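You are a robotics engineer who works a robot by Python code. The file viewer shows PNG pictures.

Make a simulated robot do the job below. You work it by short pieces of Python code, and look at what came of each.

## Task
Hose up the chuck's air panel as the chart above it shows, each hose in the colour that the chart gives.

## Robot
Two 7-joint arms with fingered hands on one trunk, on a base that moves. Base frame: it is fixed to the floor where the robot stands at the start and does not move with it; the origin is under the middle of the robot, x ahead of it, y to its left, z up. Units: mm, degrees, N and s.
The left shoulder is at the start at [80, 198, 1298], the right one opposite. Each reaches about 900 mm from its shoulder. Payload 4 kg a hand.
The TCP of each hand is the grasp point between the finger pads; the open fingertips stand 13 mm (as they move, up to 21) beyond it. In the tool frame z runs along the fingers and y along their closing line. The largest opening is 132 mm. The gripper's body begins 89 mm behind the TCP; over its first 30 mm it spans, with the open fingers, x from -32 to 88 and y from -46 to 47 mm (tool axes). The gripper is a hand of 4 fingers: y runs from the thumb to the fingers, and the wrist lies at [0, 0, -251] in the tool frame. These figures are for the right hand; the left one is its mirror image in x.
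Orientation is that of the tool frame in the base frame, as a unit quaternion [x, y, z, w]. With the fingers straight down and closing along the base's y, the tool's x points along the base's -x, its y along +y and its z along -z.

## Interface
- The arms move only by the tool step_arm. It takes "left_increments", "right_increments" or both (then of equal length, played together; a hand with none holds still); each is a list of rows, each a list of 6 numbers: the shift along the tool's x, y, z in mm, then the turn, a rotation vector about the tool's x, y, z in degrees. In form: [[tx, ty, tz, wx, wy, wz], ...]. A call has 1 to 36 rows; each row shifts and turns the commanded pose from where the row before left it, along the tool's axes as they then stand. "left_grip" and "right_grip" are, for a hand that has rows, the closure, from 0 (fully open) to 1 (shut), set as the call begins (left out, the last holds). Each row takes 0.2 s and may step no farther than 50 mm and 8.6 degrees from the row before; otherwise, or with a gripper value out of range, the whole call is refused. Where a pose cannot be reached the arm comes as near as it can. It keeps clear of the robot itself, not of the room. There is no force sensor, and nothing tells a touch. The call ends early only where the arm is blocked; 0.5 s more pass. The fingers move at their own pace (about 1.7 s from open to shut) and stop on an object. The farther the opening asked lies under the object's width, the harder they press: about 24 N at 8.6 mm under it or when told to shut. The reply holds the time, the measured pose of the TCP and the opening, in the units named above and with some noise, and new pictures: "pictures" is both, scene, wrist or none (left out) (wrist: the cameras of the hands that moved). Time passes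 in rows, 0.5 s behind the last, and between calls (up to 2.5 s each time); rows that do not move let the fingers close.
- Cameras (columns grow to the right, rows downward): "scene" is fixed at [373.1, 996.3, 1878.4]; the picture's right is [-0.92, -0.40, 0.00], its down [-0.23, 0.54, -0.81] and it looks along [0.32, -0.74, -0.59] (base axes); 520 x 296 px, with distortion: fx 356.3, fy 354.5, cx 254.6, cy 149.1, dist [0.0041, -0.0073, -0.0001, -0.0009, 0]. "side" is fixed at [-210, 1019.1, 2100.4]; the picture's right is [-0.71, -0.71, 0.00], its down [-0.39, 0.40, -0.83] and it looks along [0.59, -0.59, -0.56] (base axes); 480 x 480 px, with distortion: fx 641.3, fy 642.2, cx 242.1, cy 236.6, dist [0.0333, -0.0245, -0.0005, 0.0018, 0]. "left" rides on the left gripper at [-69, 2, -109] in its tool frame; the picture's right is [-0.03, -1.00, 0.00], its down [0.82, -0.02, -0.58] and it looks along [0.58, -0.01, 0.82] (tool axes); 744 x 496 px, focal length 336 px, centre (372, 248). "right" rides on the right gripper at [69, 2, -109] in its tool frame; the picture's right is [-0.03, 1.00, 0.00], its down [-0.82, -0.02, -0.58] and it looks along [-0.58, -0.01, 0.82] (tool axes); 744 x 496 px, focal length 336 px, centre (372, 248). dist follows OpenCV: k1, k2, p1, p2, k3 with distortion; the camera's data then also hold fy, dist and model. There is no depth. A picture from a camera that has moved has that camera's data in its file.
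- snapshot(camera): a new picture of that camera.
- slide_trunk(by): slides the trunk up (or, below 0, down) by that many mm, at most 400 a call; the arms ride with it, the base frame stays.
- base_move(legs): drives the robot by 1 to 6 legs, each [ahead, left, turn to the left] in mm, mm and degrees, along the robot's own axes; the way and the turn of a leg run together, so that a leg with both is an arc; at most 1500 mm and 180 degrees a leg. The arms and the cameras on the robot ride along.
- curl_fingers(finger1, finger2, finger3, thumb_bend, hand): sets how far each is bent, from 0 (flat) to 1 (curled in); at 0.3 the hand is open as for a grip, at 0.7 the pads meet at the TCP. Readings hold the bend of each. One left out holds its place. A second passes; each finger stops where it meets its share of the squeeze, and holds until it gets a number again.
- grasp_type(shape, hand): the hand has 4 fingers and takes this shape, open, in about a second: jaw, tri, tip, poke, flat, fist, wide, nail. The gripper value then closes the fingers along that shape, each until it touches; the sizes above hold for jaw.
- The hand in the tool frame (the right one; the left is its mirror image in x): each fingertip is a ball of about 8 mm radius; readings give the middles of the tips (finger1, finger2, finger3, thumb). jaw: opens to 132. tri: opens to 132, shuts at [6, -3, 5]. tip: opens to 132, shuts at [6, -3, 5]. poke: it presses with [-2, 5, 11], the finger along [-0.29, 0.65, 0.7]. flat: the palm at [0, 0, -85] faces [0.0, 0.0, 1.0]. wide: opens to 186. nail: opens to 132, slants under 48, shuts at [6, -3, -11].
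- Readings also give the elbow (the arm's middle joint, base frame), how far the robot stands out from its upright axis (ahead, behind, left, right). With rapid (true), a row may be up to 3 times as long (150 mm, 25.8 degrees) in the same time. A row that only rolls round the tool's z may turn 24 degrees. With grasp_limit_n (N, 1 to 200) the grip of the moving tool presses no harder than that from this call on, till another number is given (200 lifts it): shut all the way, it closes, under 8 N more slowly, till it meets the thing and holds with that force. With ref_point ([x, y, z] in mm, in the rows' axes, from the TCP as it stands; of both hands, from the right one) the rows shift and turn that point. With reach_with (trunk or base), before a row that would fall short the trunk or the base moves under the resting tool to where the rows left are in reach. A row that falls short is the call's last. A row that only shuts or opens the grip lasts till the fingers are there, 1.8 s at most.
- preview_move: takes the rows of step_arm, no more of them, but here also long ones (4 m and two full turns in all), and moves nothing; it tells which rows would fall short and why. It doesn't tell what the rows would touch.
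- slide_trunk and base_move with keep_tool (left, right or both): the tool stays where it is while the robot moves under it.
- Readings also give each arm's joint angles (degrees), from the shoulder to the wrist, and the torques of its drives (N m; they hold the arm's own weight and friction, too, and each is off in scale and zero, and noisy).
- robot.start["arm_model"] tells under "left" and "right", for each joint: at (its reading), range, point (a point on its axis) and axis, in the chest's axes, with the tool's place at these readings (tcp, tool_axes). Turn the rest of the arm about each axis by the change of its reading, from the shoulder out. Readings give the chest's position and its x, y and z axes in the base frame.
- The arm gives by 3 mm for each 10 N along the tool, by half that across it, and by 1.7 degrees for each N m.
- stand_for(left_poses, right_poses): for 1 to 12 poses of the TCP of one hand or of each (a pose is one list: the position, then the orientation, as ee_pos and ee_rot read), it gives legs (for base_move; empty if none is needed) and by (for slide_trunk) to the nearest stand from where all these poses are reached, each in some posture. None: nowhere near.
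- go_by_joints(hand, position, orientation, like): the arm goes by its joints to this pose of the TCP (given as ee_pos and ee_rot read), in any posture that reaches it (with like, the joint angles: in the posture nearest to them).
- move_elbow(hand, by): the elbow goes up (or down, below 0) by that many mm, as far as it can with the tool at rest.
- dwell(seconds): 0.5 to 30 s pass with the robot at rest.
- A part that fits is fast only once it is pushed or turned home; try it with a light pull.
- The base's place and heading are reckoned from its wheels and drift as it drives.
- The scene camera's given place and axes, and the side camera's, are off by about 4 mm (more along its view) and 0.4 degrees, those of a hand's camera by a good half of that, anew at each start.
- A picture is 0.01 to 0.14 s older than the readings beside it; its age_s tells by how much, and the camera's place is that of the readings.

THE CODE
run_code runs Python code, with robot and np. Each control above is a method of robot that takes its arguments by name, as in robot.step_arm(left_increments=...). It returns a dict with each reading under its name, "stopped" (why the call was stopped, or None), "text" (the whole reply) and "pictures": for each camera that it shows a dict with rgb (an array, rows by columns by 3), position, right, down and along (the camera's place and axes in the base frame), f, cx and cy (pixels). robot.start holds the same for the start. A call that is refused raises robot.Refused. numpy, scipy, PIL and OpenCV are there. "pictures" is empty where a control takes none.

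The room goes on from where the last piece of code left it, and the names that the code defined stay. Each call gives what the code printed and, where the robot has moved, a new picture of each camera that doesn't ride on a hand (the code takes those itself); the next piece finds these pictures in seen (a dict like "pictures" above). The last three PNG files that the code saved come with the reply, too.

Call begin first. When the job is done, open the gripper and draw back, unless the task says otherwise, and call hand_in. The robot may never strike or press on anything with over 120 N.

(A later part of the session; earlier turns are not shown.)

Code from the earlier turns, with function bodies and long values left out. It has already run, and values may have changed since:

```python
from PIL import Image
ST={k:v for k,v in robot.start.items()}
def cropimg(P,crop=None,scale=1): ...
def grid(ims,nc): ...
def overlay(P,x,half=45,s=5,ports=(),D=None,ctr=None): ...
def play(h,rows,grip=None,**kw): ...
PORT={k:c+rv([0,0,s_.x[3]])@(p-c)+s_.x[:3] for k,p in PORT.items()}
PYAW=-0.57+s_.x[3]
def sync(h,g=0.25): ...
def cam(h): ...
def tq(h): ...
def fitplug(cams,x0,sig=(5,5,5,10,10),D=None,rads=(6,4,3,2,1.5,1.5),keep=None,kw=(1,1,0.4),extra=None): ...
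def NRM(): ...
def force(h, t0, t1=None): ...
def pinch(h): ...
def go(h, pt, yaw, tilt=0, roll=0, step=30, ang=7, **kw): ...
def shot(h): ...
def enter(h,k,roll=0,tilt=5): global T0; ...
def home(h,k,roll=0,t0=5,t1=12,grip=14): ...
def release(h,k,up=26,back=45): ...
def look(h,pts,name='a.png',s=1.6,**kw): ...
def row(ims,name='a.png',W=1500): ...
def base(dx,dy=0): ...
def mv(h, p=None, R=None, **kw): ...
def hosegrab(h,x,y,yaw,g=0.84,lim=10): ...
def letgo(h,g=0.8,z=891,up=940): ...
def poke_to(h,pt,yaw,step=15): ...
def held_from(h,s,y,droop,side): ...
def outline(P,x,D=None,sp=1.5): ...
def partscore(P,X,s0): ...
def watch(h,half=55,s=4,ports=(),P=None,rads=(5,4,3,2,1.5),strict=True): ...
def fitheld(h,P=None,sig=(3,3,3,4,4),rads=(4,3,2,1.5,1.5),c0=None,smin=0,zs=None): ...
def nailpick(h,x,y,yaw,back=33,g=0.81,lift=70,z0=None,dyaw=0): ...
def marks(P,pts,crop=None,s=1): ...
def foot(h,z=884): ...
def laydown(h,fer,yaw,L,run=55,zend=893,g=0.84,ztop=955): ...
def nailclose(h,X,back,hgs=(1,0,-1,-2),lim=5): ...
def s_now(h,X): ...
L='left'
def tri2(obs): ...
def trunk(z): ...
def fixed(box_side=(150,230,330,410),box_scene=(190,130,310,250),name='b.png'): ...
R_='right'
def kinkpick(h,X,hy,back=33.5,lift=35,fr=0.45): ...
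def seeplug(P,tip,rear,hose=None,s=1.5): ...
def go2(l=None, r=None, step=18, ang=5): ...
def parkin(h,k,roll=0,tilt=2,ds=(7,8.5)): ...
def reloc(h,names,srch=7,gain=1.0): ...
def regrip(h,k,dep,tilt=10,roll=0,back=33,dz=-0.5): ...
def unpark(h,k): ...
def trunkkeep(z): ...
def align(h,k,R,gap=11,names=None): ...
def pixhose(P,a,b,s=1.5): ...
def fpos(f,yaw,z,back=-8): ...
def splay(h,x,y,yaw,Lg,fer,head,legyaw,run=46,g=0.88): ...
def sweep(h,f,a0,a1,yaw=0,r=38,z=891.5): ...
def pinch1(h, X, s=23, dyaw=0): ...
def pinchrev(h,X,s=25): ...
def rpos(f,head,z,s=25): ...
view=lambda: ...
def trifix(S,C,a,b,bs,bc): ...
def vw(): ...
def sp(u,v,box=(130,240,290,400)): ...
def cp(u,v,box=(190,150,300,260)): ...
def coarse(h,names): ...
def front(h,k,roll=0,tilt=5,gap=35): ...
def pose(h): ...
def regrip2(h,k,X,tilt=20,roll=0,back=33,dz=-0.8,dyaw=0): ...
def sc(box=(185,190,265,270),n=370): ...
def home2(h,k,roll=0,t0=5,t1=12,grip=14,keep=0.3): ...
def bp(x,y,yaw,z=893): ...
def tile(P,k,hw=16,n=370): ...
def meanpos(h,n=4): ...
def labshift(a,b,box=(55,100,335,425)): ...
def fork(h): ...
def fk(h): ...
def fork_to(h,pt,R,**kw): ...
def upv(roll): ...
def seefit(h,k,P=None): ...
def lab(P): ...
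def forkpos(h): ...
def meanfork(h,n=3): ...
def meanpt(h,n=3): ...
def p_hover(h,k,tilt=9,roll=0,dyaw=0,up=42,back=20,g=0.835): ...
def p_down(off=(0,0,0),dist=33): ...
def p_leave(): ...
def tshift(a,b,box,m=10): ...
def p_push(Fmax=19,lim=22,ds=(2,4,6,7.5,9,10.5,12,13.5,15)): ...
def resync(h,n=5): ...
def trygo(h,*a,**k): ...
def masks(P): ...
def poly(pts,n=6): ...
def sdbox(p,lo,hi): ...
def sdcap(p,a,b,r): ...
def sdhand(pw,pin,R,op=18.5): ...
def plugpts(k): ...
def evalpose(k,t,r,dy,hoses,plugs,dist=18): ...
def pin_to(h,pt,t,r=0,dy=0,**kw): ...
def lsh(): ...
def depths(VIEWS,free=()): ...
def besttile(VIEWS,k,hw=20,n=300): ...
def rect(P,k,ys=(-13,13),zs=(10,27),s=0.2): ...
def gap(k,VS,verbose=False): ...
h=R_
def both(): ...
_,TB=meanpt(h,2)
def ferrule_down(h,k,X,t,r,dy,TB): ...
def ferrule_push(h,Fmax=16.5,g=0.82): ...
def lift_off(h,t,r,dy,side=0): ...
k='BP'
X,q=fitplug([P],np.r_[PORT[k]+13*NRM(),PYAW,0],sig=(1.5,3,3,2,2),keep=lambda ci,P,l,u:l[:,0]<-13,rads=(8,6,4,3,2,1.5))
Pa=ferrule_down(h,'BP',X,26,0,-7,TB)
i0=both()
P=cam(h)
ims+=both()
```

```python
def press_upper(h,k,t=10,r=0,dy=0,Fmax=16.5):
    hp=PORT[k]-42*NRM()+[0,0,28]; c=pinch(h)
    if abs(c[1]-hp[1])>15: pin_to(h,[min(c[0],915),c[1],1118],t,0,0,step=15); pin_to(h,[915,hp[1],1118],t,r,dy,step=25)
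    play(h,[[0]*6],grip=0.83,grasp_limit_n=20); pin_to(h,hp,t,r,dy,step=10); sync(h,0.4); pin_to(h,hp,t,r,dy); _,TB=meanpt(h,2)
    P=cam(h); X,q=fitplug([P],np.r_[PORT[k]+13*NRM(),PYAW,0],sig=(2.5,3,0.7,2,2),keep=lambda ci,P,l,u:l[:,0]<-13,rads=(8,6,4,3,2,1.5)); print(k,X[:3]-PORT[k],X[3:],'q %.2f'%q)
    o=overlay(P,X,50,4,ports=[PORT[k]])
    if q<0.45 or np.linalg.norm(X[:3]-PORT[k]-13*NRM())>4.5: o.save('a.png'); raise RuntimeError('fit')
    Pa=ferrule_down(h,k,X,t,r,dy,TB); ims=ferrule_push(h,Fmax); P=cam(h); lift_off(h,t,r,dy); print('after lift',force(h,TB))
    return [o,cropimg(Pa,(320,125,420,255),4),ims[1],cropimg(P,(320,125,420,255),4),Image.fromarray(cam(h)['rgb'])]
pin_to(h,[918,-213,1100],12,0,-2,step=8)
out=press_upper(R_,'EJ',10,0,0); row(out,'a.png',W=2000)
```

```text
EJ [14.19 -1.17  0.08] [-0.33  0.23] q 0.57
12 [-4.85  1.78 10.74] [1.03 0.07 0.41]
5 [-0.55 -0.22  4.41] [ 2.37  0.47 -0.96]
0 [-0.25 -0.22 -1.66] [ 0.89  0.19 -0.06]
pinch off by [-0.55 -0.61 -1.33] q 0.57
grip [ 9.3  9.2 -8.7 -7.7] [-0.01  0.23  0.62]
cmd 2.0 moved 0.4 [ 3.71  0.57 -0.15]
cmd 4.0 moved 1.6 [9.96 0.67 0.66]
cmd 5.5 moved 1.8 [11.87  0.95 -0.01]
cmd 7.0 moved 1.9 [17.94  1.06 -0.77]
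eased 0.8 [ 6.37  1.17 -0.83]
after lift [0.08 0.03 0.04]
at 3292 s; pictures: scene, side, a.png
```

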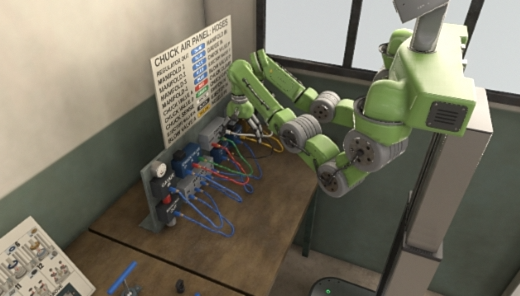

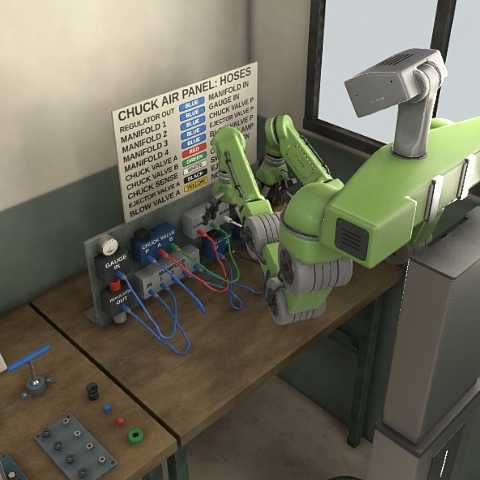

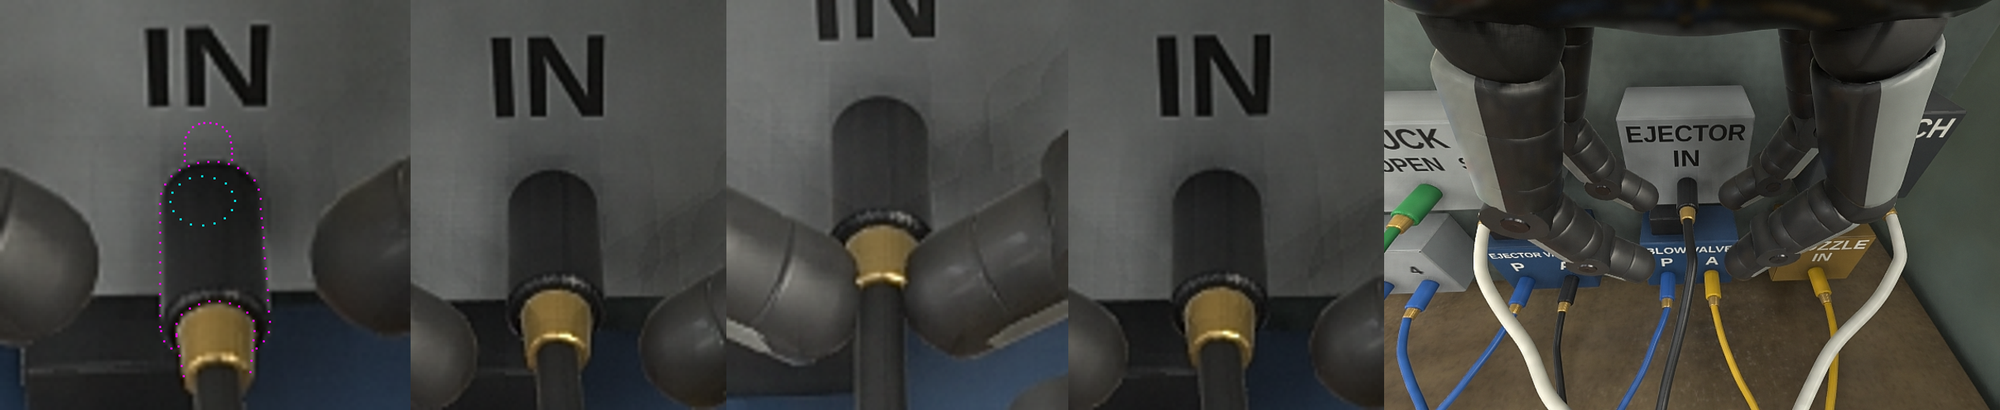

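```python
out=press_upper(R_,'SW',12,0,-4); row(out,'a.png',W=2000)
```

```text
SW [15.39 -1.23  0.39] [-0.93 -0.46] q 0.79
12 [-3.46  0.41 10.89] [0.18 0.04 0.55]
5 [-1.95  0.15  4.42] [0.14 0.04 0.55]
0 [-0.36  0.87 -1.17] [ 0.87  0.3  -0.09]
pinch off by [ 0.07 -0.38 -0.88] q 0.76
grip [ 8.8  9.4 -7.9 -6.5] [ 0.3   0.12 -0.05]
cmd 2.0 moved 0.4 [ 3.97 -0.18 -0.29]
cmd 4.0 moved 2.3 [10.24 -0.8  -0.83]
cmd 5.5 moved 2.7 [11.39 -0.73 -0.29]
cmd 7.0 moved 3.0 [14.41 -0.14 -1.81]
cmd 8.5 moved 3.3 [17.77 -0.81 -2.23]
eased 2.7 [ 7.91 -0.26 -1.27]
after lift [-0.86 -0.01  0.55]
at 3323 s; pictures: scene, side, a.png
```

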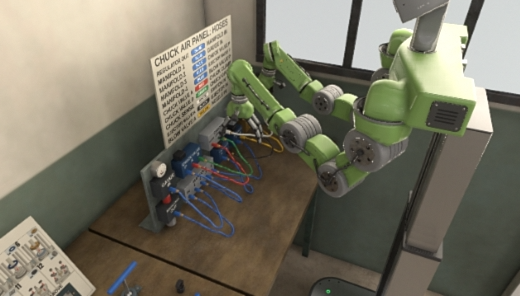

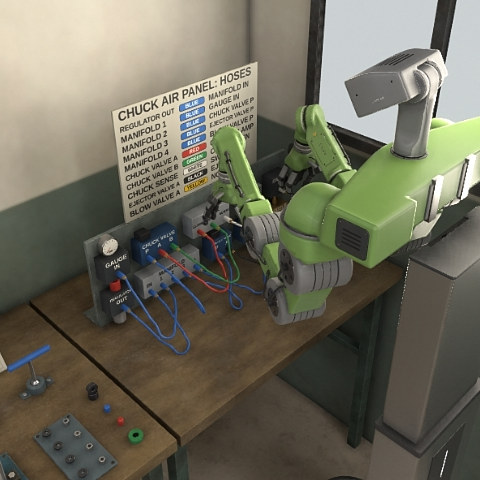

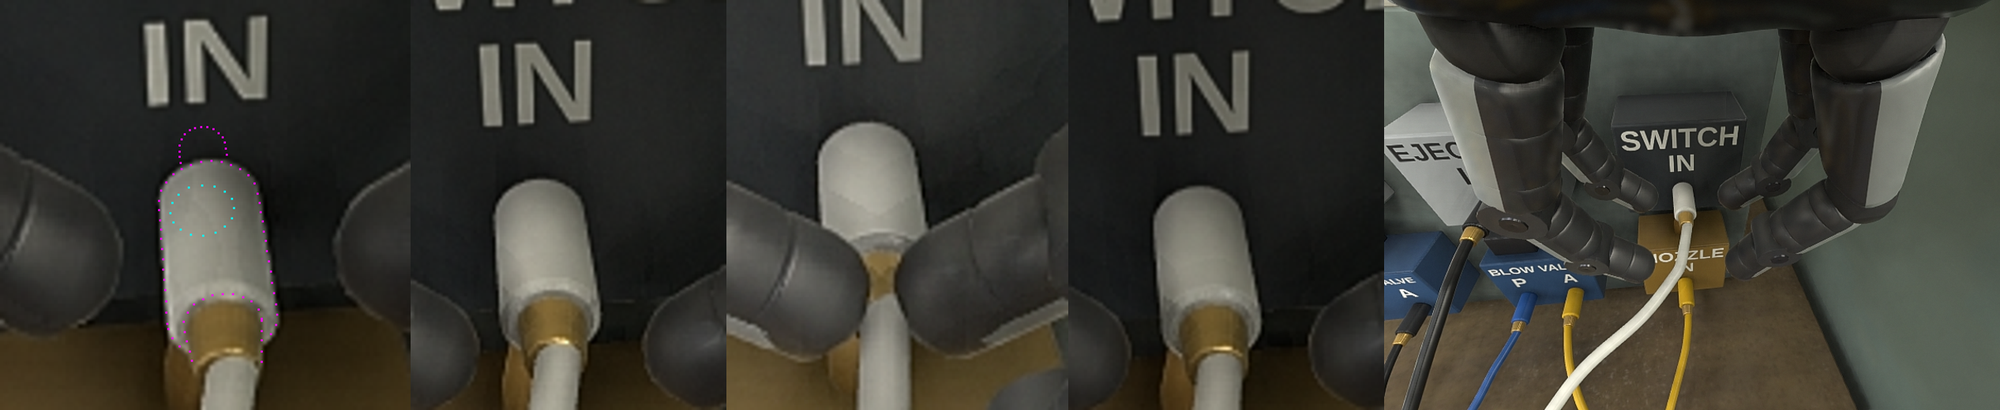

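```python
h=R_
pin_to(h,[905,-342,1115],14,0,-2,step=12); play(h,[[0]*6],grip=0.83,grasp_limit_n=20)
pin_to(h,[866,-348,1110],20,0,0,step=15); TA=tq(h); ims=[Image.fromarray(cam(h)['rgb'])]
pin_to(h,[866,-348,1050],22,0,0,step=10); print(force(h,TA)); ims.append(Image.fromarray(cam(h)['rgb']))
pin_to(h,[880,-346,1000],26,0,0,step=10); print(force(h,TA)); ims+=both()
grid([i.resize((744,496)) for i in ims],2).save('a.png'); print(ST['right_elbow'],np.round(ST['right_joint angles']))
```

```text
[ 1.5   0.02 -0.71]
[ 1.8   0.08 -0.72]
[489.3, -207.4, 1120.6] [ 26.  -8.  51.  73. 154. 112.  31.]
at 3330 s; pictures: scene, side, a.png
```

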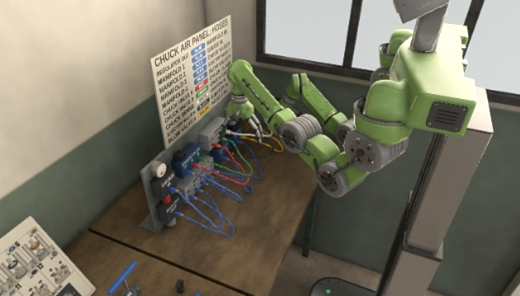

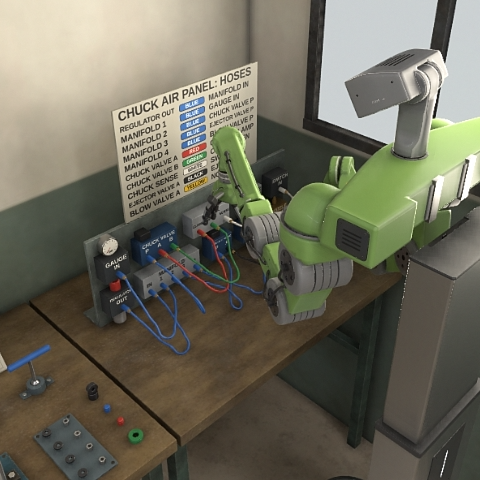

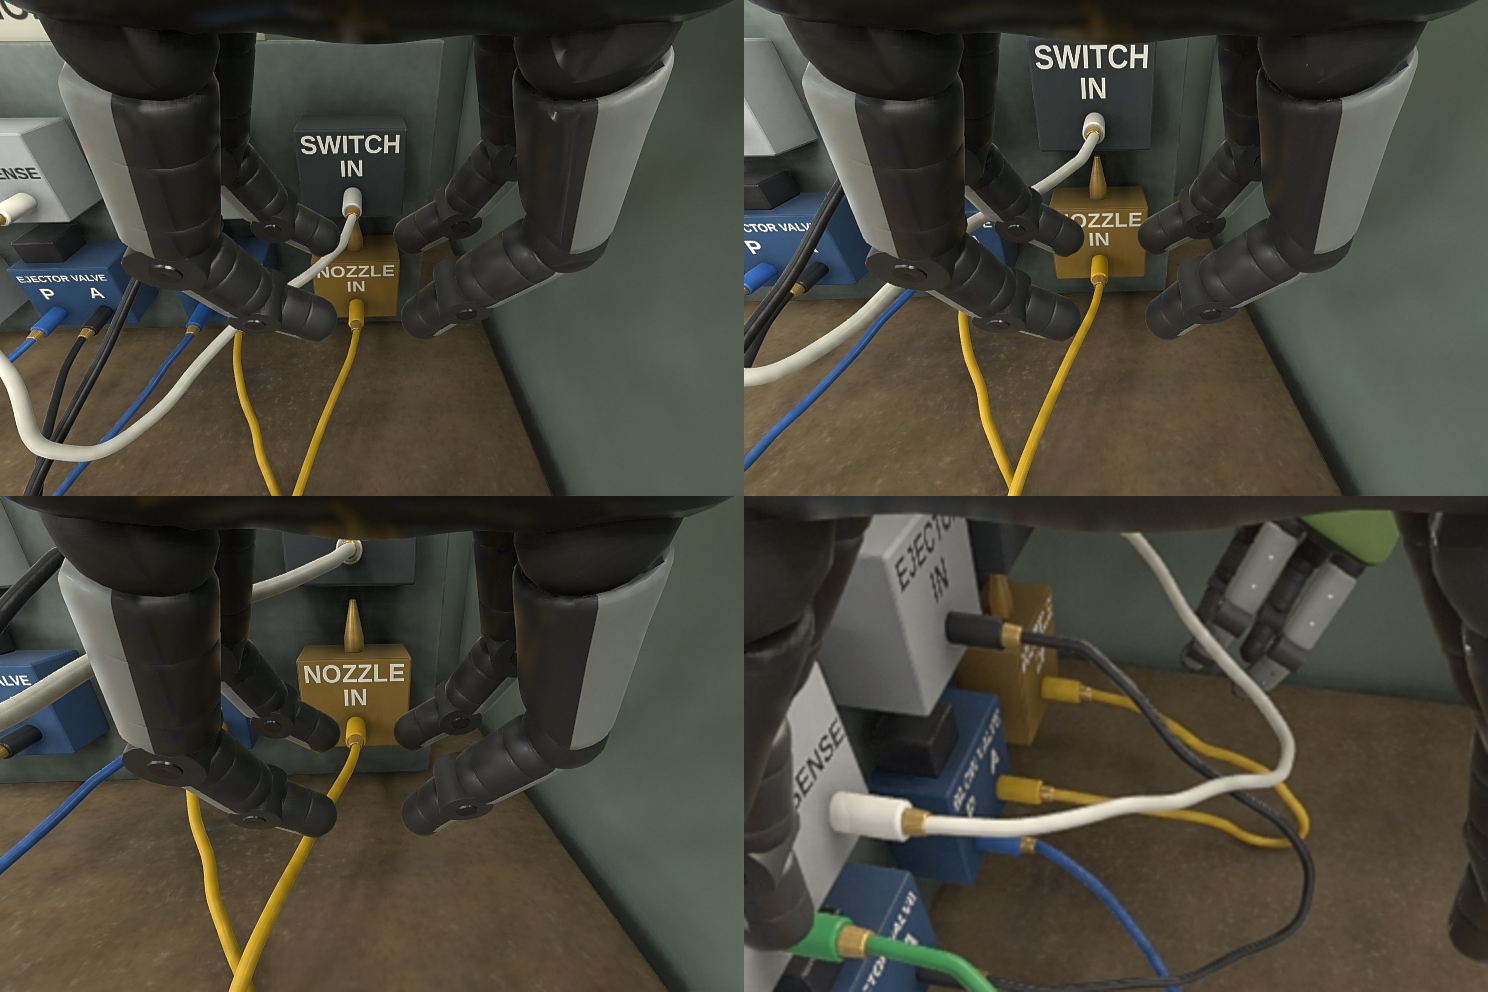

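```python
def locate1(h,k,sig=(1.5,3,3,2,2)):
    P=cam(h); X,q=fitplug([P],np.r_[PORT[k]+13*NRM(),PYAW,0],sig=sig,keep=lambda ci,P,l,u:l[:,0]<-13,rads=(8,6,4,3,2,1.5)); print(k,X[:3]-PORT[k],X[3:],'q %.2f'%q); return P,X,q
_,TB=meanpt(h,2)
pin_to(h,[915,-341,986],30,0,-2,step=7); print(force(h,TB)); ims=both()
pin_to(h,[938,-339,975],30,0,-4,step=5); print(force(h,TB)); ims+=both()
P,X,q=locate1(h,'NZ'); overlay(P,X,50,5,ports=[PORT['NZ']]).save('b.png')
grid([i.resize((744,496)) for i in ims],2).save('a.png')
```

```text
[ 1.23 -0.26 -0.4 ]
[ 0.73 -0.86  1.82]
NZ [13.21 -2.14  1.67] [-1.11 -0.5 ] q 0.70
at 3334 s; pictures: scene, side, b.png, a.png
```

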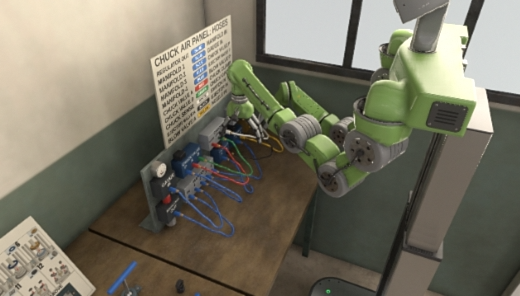

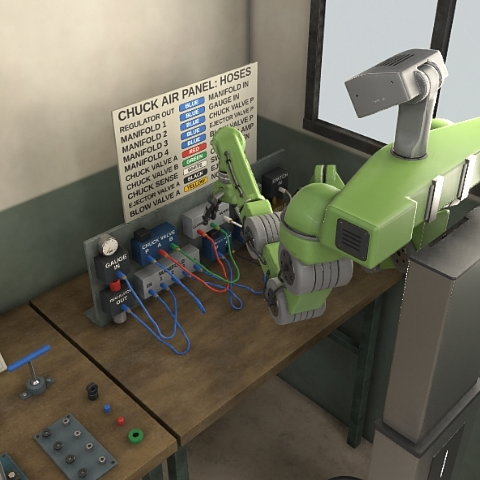

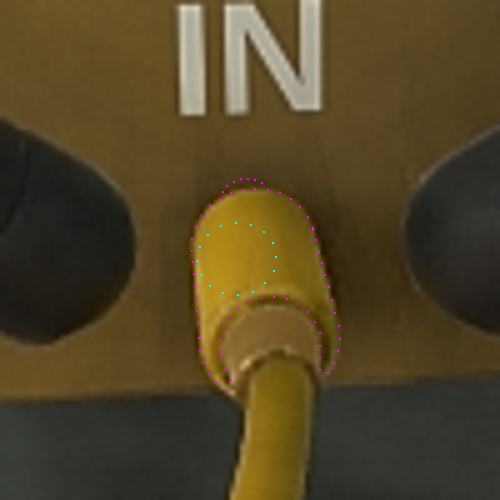

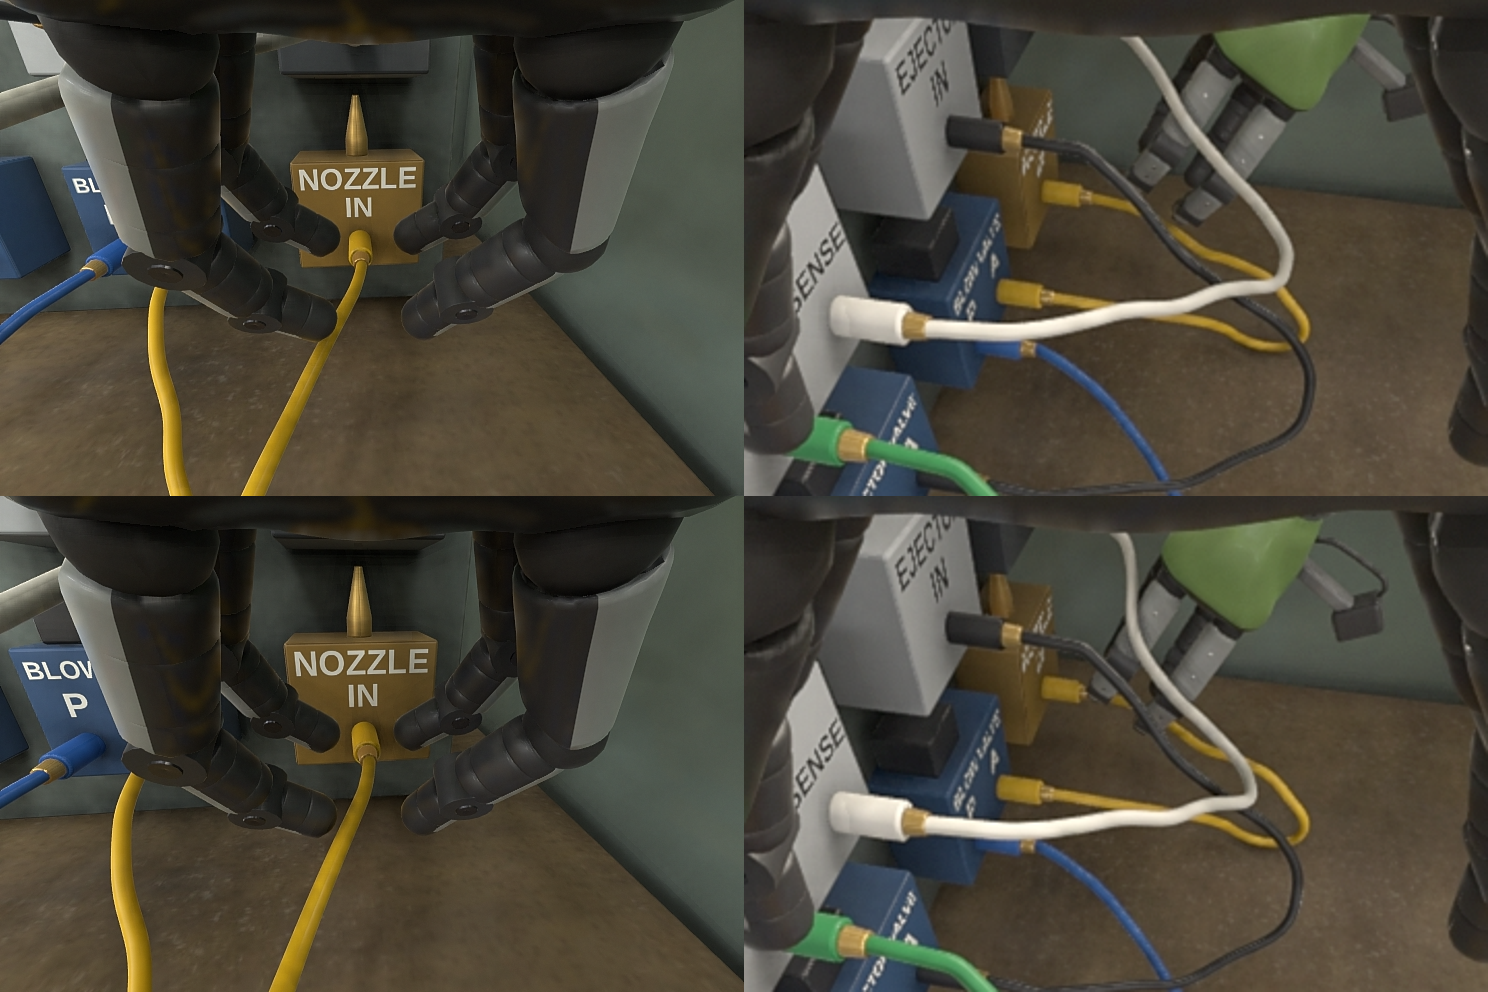

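```python
Pa=ferrule_down(h,'NZ',X,32,0,-5,TB); i0=both()
ims=ferrule_push(h); row(ims,'b.png',W=2000)
P=cam(h); row([cropimg(Pa,(320,140,420,260),6),cropimg(P,(320,140,420,260),6)],'c.png')
lift_off(h,31,0,-6,1.5); print(force(h,TB)); grid([i.resize((744,496)) for i in i0+both()],2).save('a.png')
```

```text
12 [-3.3   2.    9.79] [ 1.75 -1.    0.84]
5 [-1.3   1.8   3.79] [ 2.52 -0.19  0.29]
0 [ 0.8   1.5  -0.41] [ 2.2   0.02 -0.44]
pinch off by [-0.02 -0.16  0.69] q 0.63
grip [ 7.  11.2 -9.3 -2.1] [-0.39  0.04 -0.  ]
cmd 2.0 moved 0.3 [ 3.02  0.11 -0.11]
cmd 4.0 moved -0.1 [ 7.9  -0.08  0.04]
cmd 5.5 moved 0.2 [ 9.49 -0.   -0.15]
cmd 7.0 moved 0.2 [12.21 -0.15  0.04]
cmd 8.5 moved 0.5 [13.94  0.19  0.05]
cmd 10.0 moved 1.3 [18.52 -0.39 -1.33]
eased -1.2 [0.45 0.42 0.5 ]
[ 0.98 -0.01  0.47]
at 3360 s; pictures: scene, side, b.png, c.png, a.png
```

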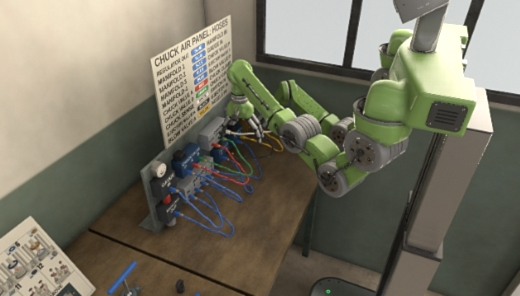

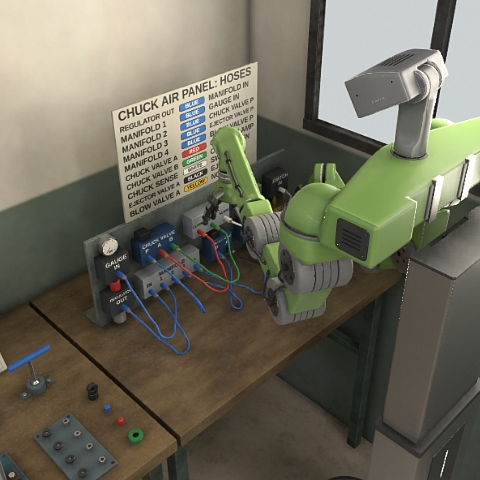

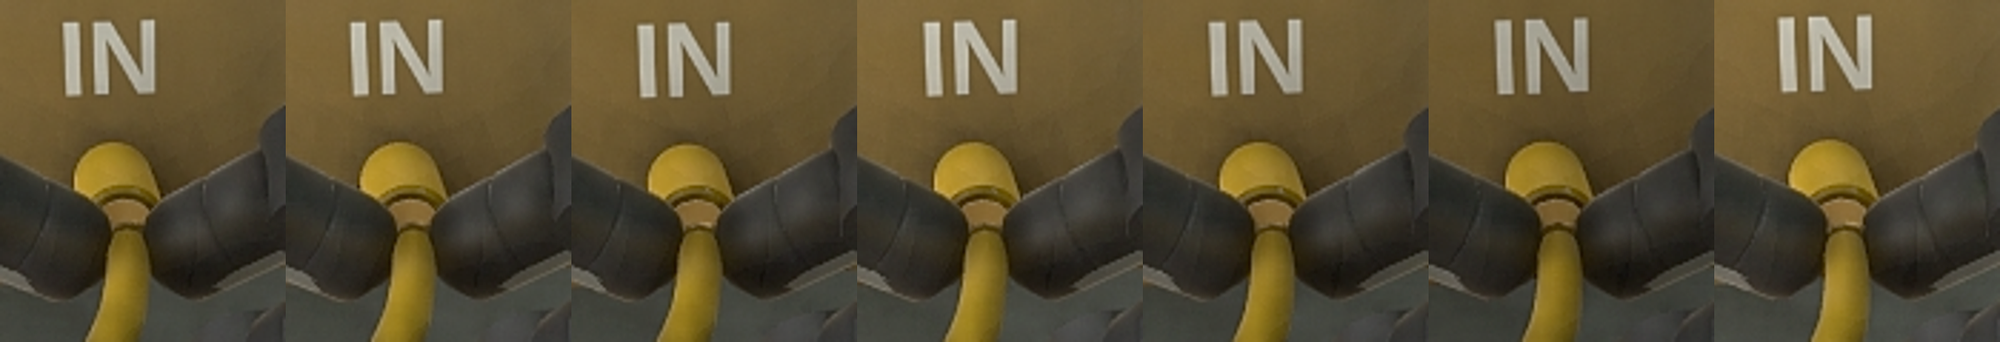

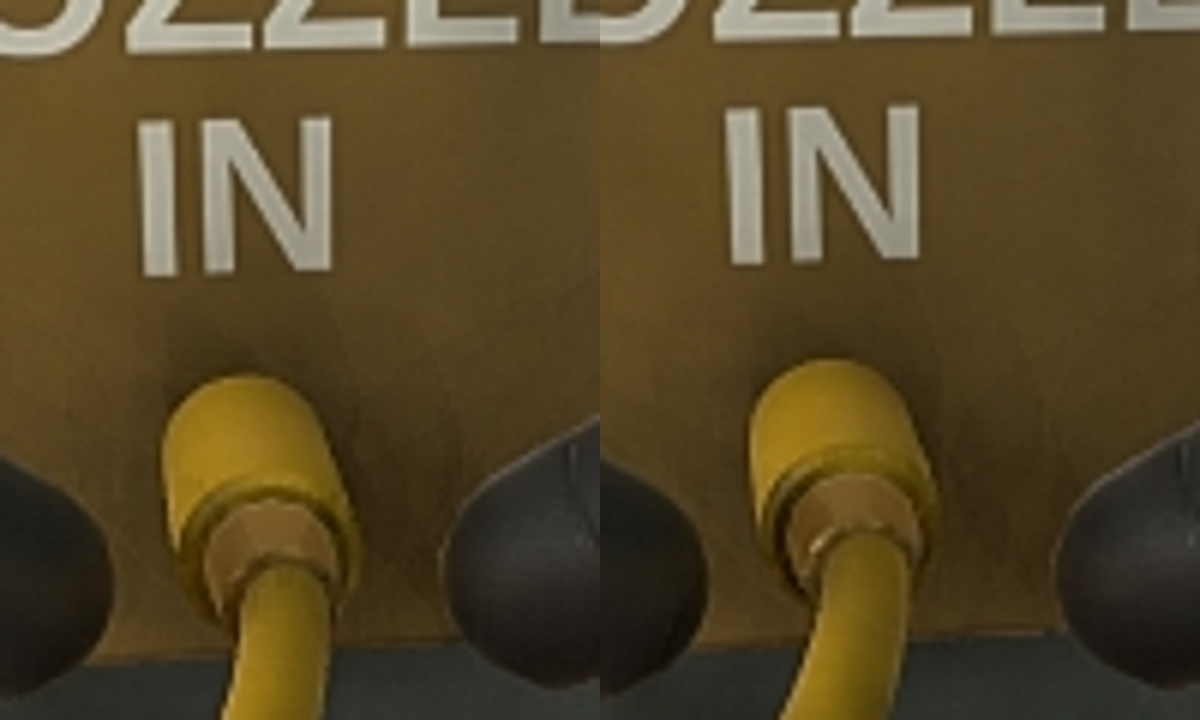

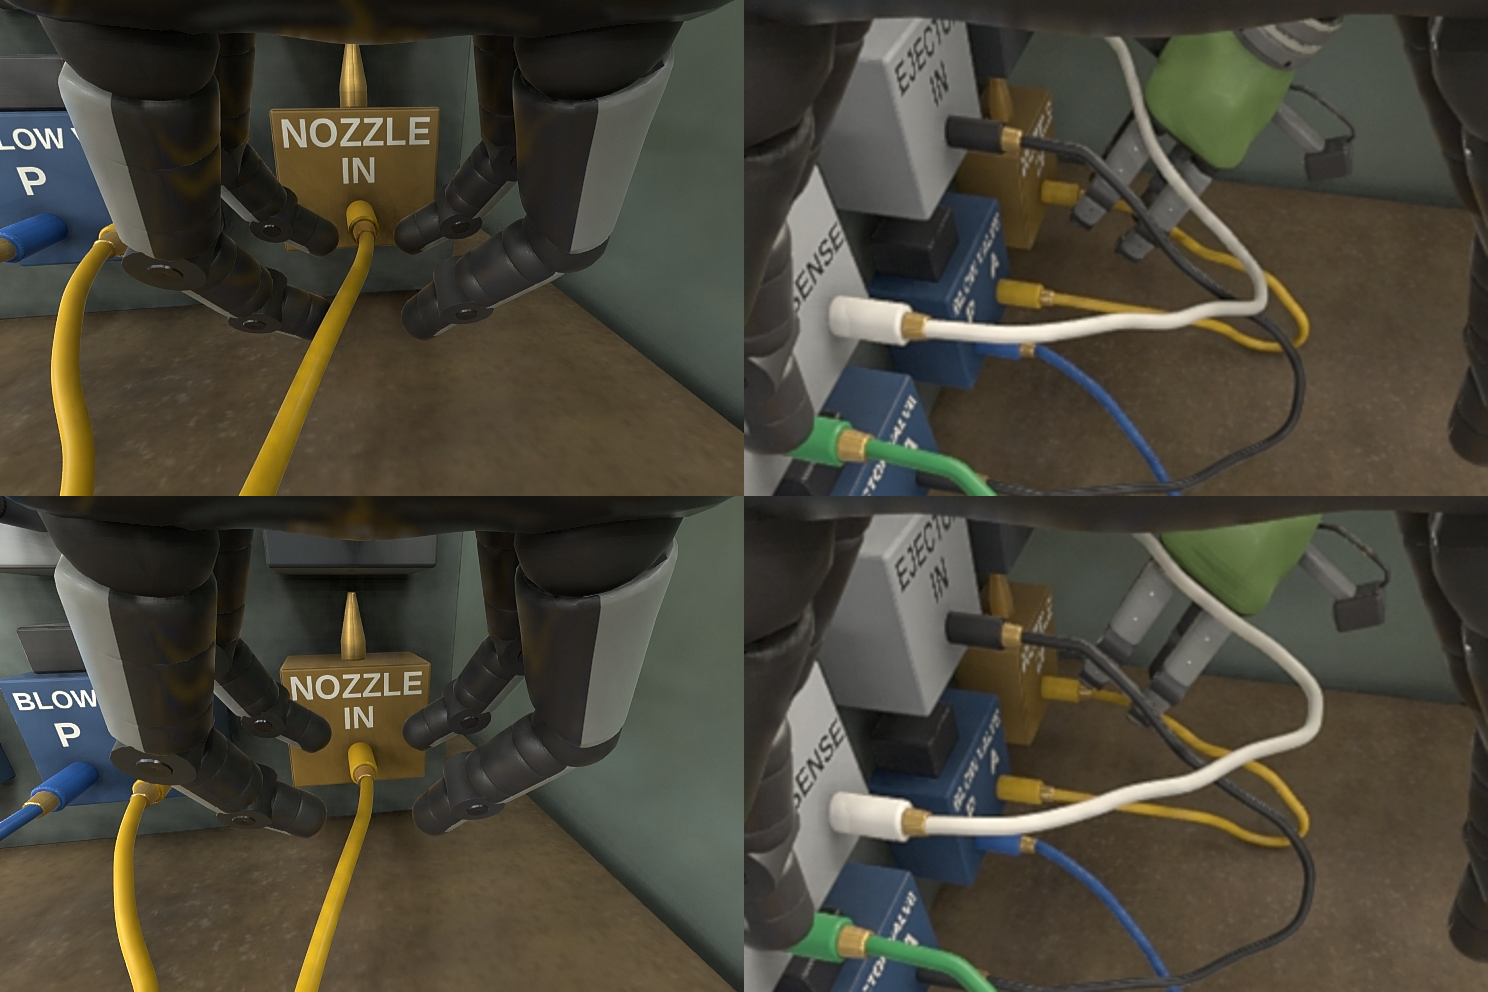

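```python
pin_to(h,[912,-342,986],30,0,-3,step=6); pin_to(h,[878,-347,998],26,0,0,step=8); print(force(h,TB)); ims=both()
pin_to(h,[864,-349,1050],22,0,0,step=10); pin_to(h,[864,-348,1112],18,0,0,step=12); print(force(h,TB)); ims+=both()
grid([i.resize((744,496)) for i in ims],2).save('a.png')
```

```text
[-0.36  0.29  0.17]
[-0.66  0.29 -0.07]
at 3366 s; pictures: scene, side, a.png
```

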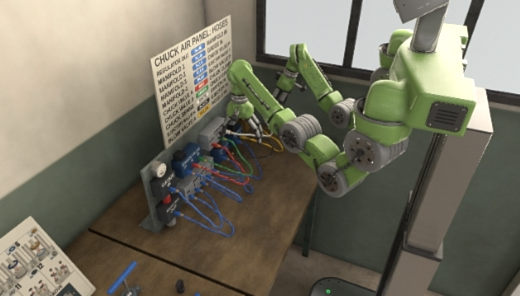

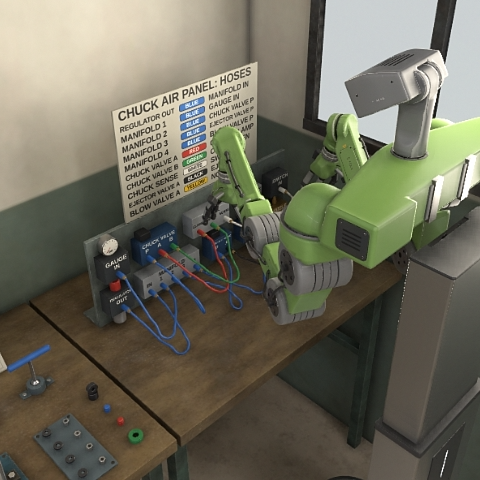

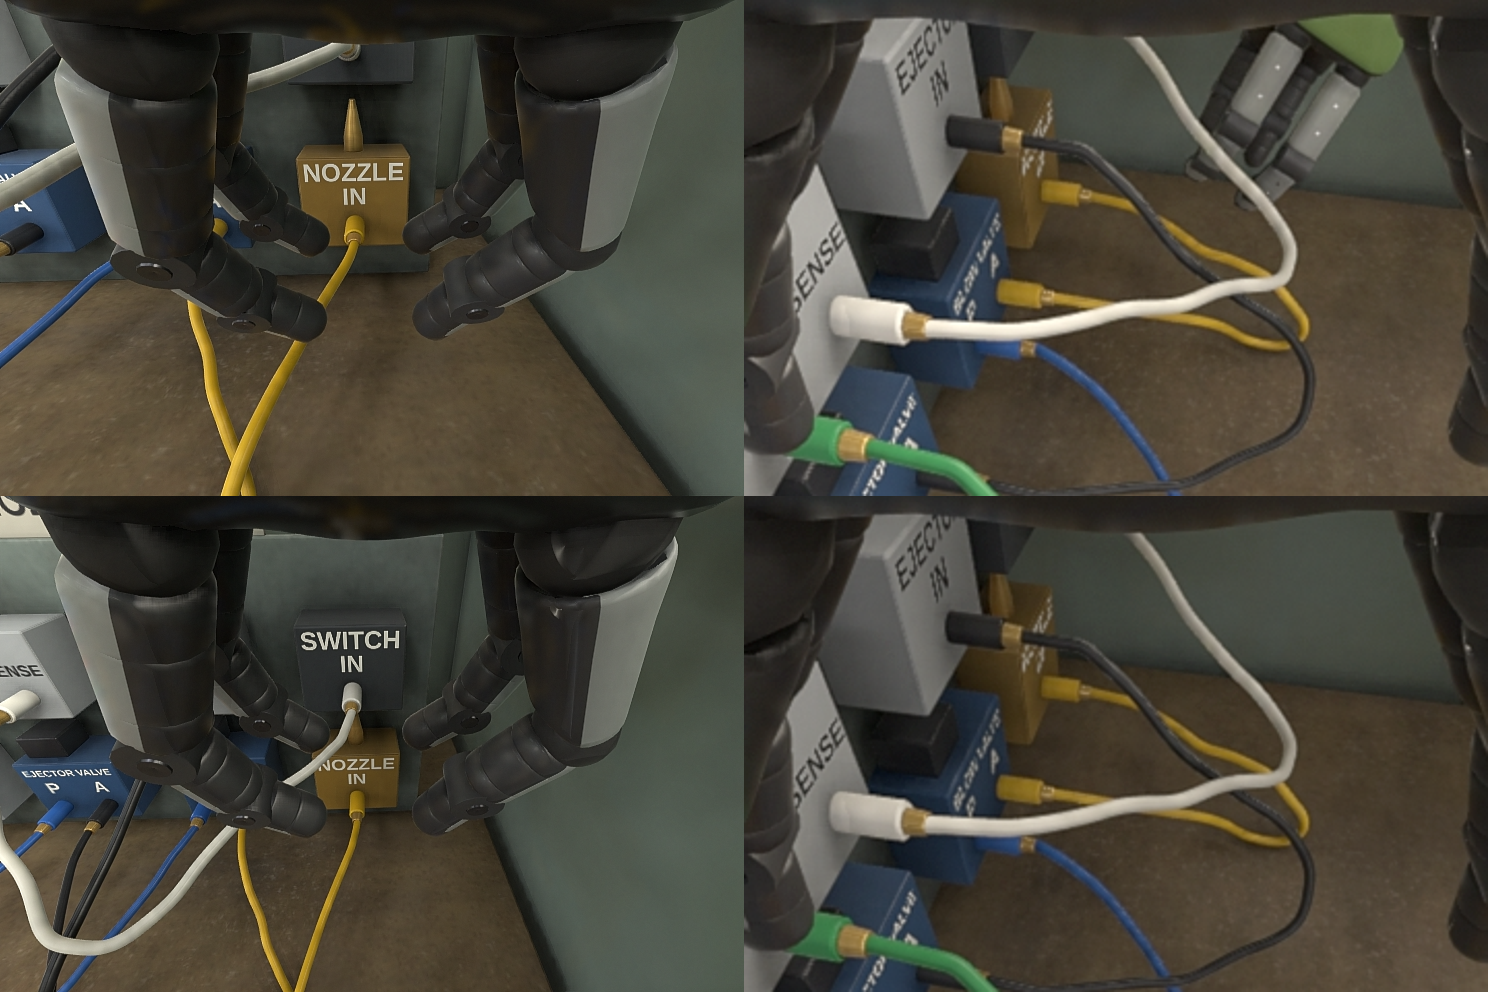

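```python
go(L,[865,150,1130],-80,0,step=30)
pin_to(h,[868,-250,1122],16,0,0,step=25); pin_to(h,[868,-76,1122],18,0,0,step=30); play(h,[[0]*6],grip=0.83,grasp_limit_n=20); resync(h); TA=tq(h)
pin_to(h,[866,-76,1075],20,0,0,step=10); ims=[Image.fromarray(cam(h)['rgb'])]
pin_to(h,[866,-76,1040],22,0,0,step=10); print(force(h,TA)); ims.append(Image.fromarray(cam(h)['rgb']))
pin_to(h,[880,-74,1002],26,0,0,step=10); print(force(h,TA)); ims+=both()
grid([i.resize((744,496)) for i in ims],2).save('a.png'); print(ST['right_elbow'],np.round(ST['right_joint angles']))
```

```text
right resync [ 0.54  0.74 -1.09]
[-0.16 -0.2  -0.16]
[ 0.41 -0.1  -0.29]
[478.0, -131.0, 1100.2] [-14.  -9.  43.  86. 134. 117.  63.]
at 3378 s; pictures: scene, side, a.png
```

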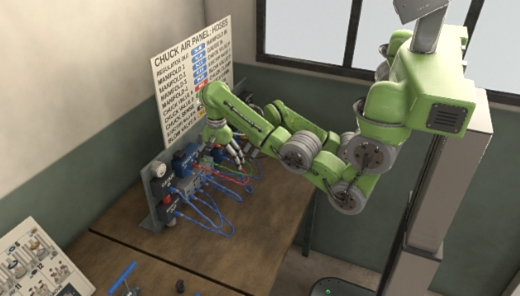

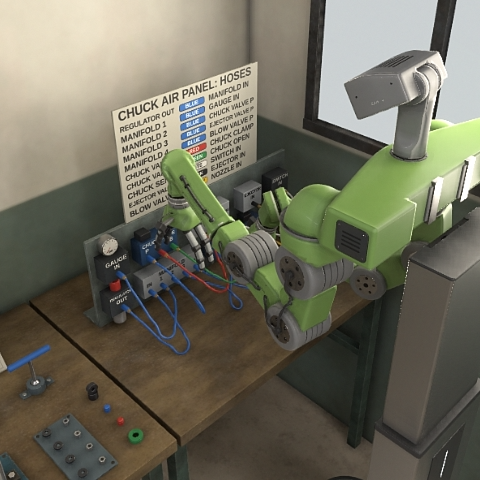

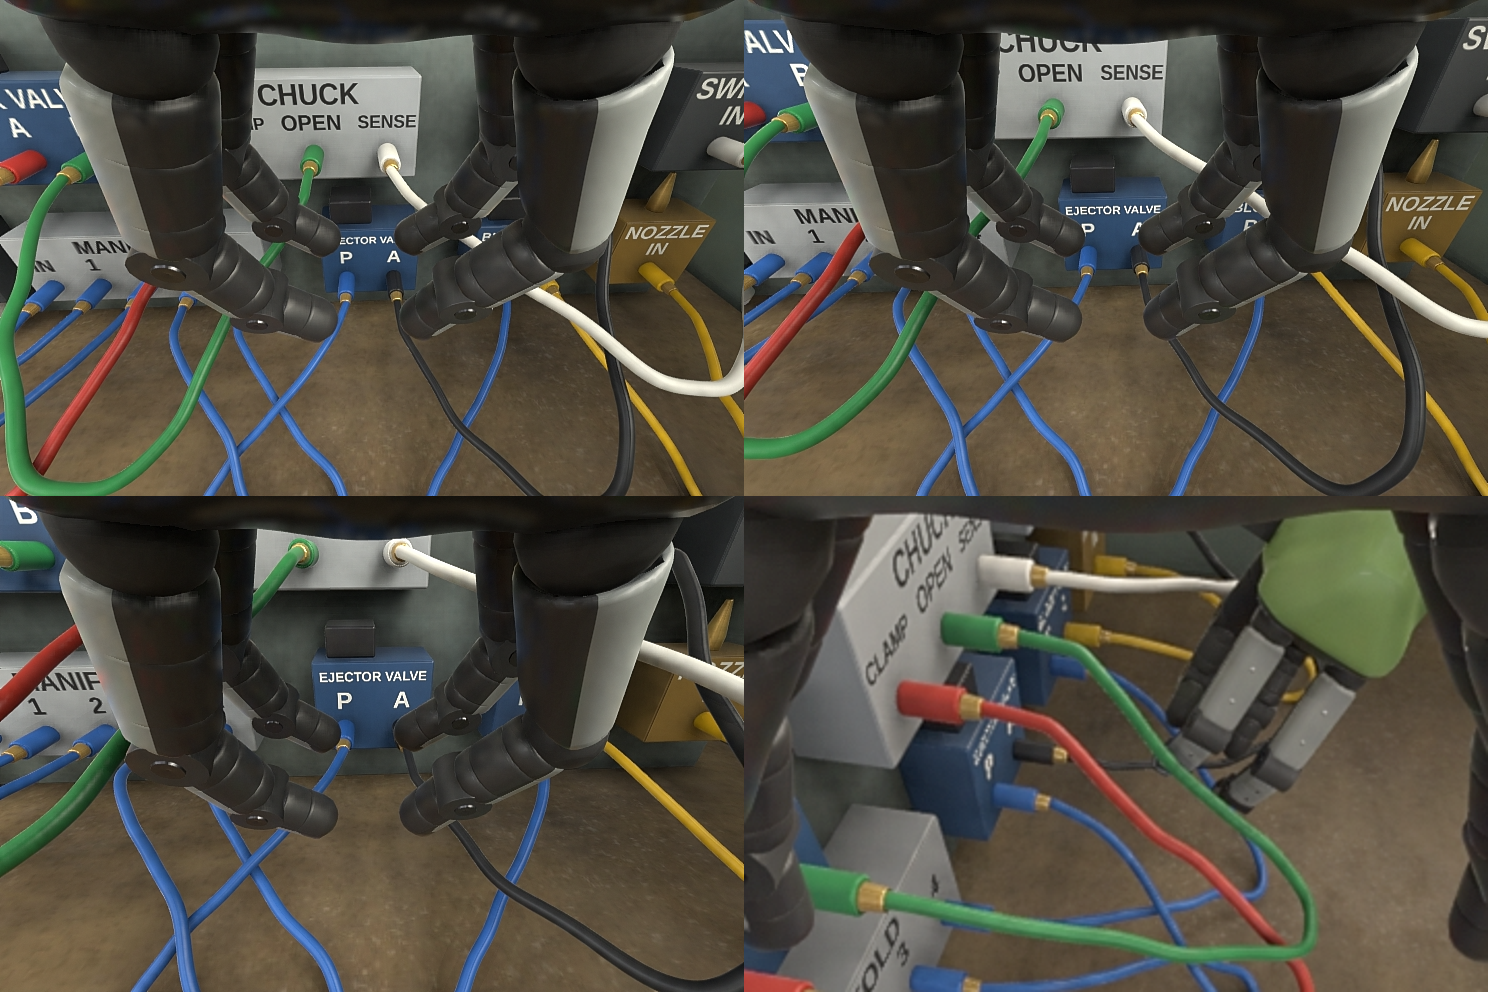

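```python
_,TB=meanpt(h,2)
pin_to(h,[915,-66,986],32,0,-2,step=7); print(force(h,TB))
pin_to(h,[938,-59,975],33,0,-5,step=5); print(force(h,TB)); ims=both()
P,X,q=locate1(h,'EP'); ims.append(overlay(P,X,50,5,ports=[PORT['EP']])); row(ims,'a.png',W=2000)
```

```text
[ 0.56 -0.15  1.49]
[1.89 0.18 0.68]
EP [12.9  -1.3  -1.13] [-1.28  0.58] q 0.65
at 3382 s; pictures: scene, side, a.png
```

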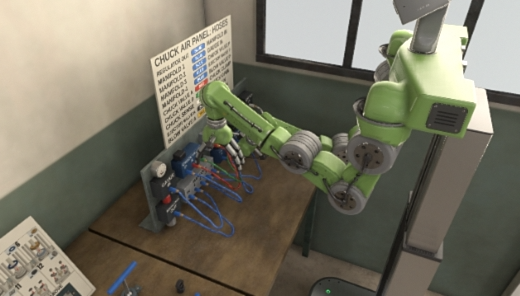

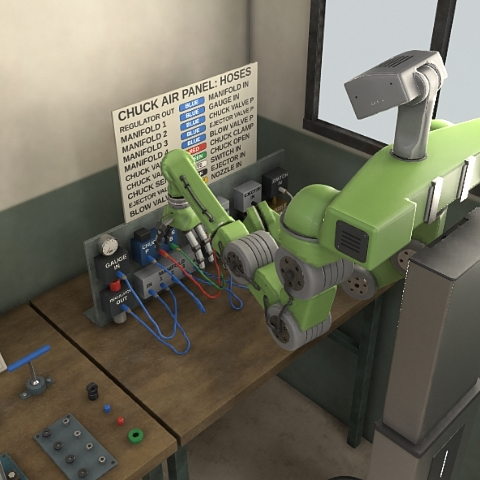

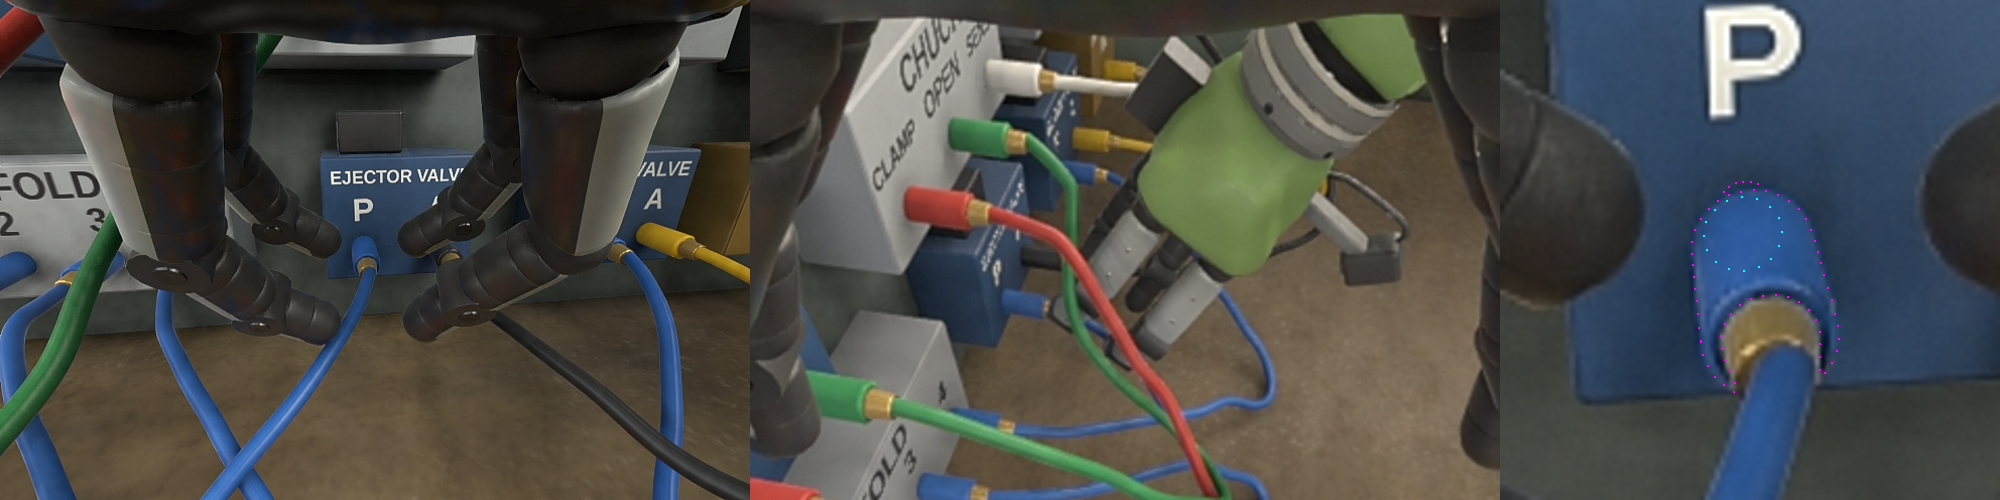

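```python
Pa=ferrule_down(h,'EP',X,34,0,-6,TB); i0=both()
ims=ferrule_push(h); row(ims,'b.png',W=2000)
P=cam(h); row([cropimg(Pa,(320,140,420,260),6),cropimg(P,(320,140,420,260),6)],'c.png')
lift_off(h,34,0,-7,1.5); print(force(h,TB)); grid([i.resize((744,496)) for i in i0+both()],2).save('a.png')
```

```text
12 [-3.57  1.73 12.77] [ 1.01 -0.1   1.1 ]
5 [-0.47  0.19  3.58] [1.7  0.05 0.83]
0 [ 0.01  0.6  -0.09] [0.59 0.45 1.48]
pinch off by [-0.05 -0.21 -0.69] q 0.61
grip [ 6.1 10.2 -8.2 -5. ] [ 0.08 -0.31  0.87]
cmd 2.0 moved 0.6 [ 4.41 -1.14  0.85]
cmd 4.0 moved 1.4 [ 8.35 -1.52  0.72]
cmd 5.5 moved 1.6 [10.41 -1.21  0.91]
cmd 7.0 moved 1.9 [12.84 -0.43  0.1 ]
cmd 8.5 moved 0.6 [15.74 -0.9  -0.36]
cmd 10.0 moved 0.8 [16.97 -0.62  0.68]
eased -0.5 [ 1.53 -0.88  1.77]
[-0.01  0.49  1.48]
at 3407 s; pictures: scene, side, b.png, c.png, a.png
```

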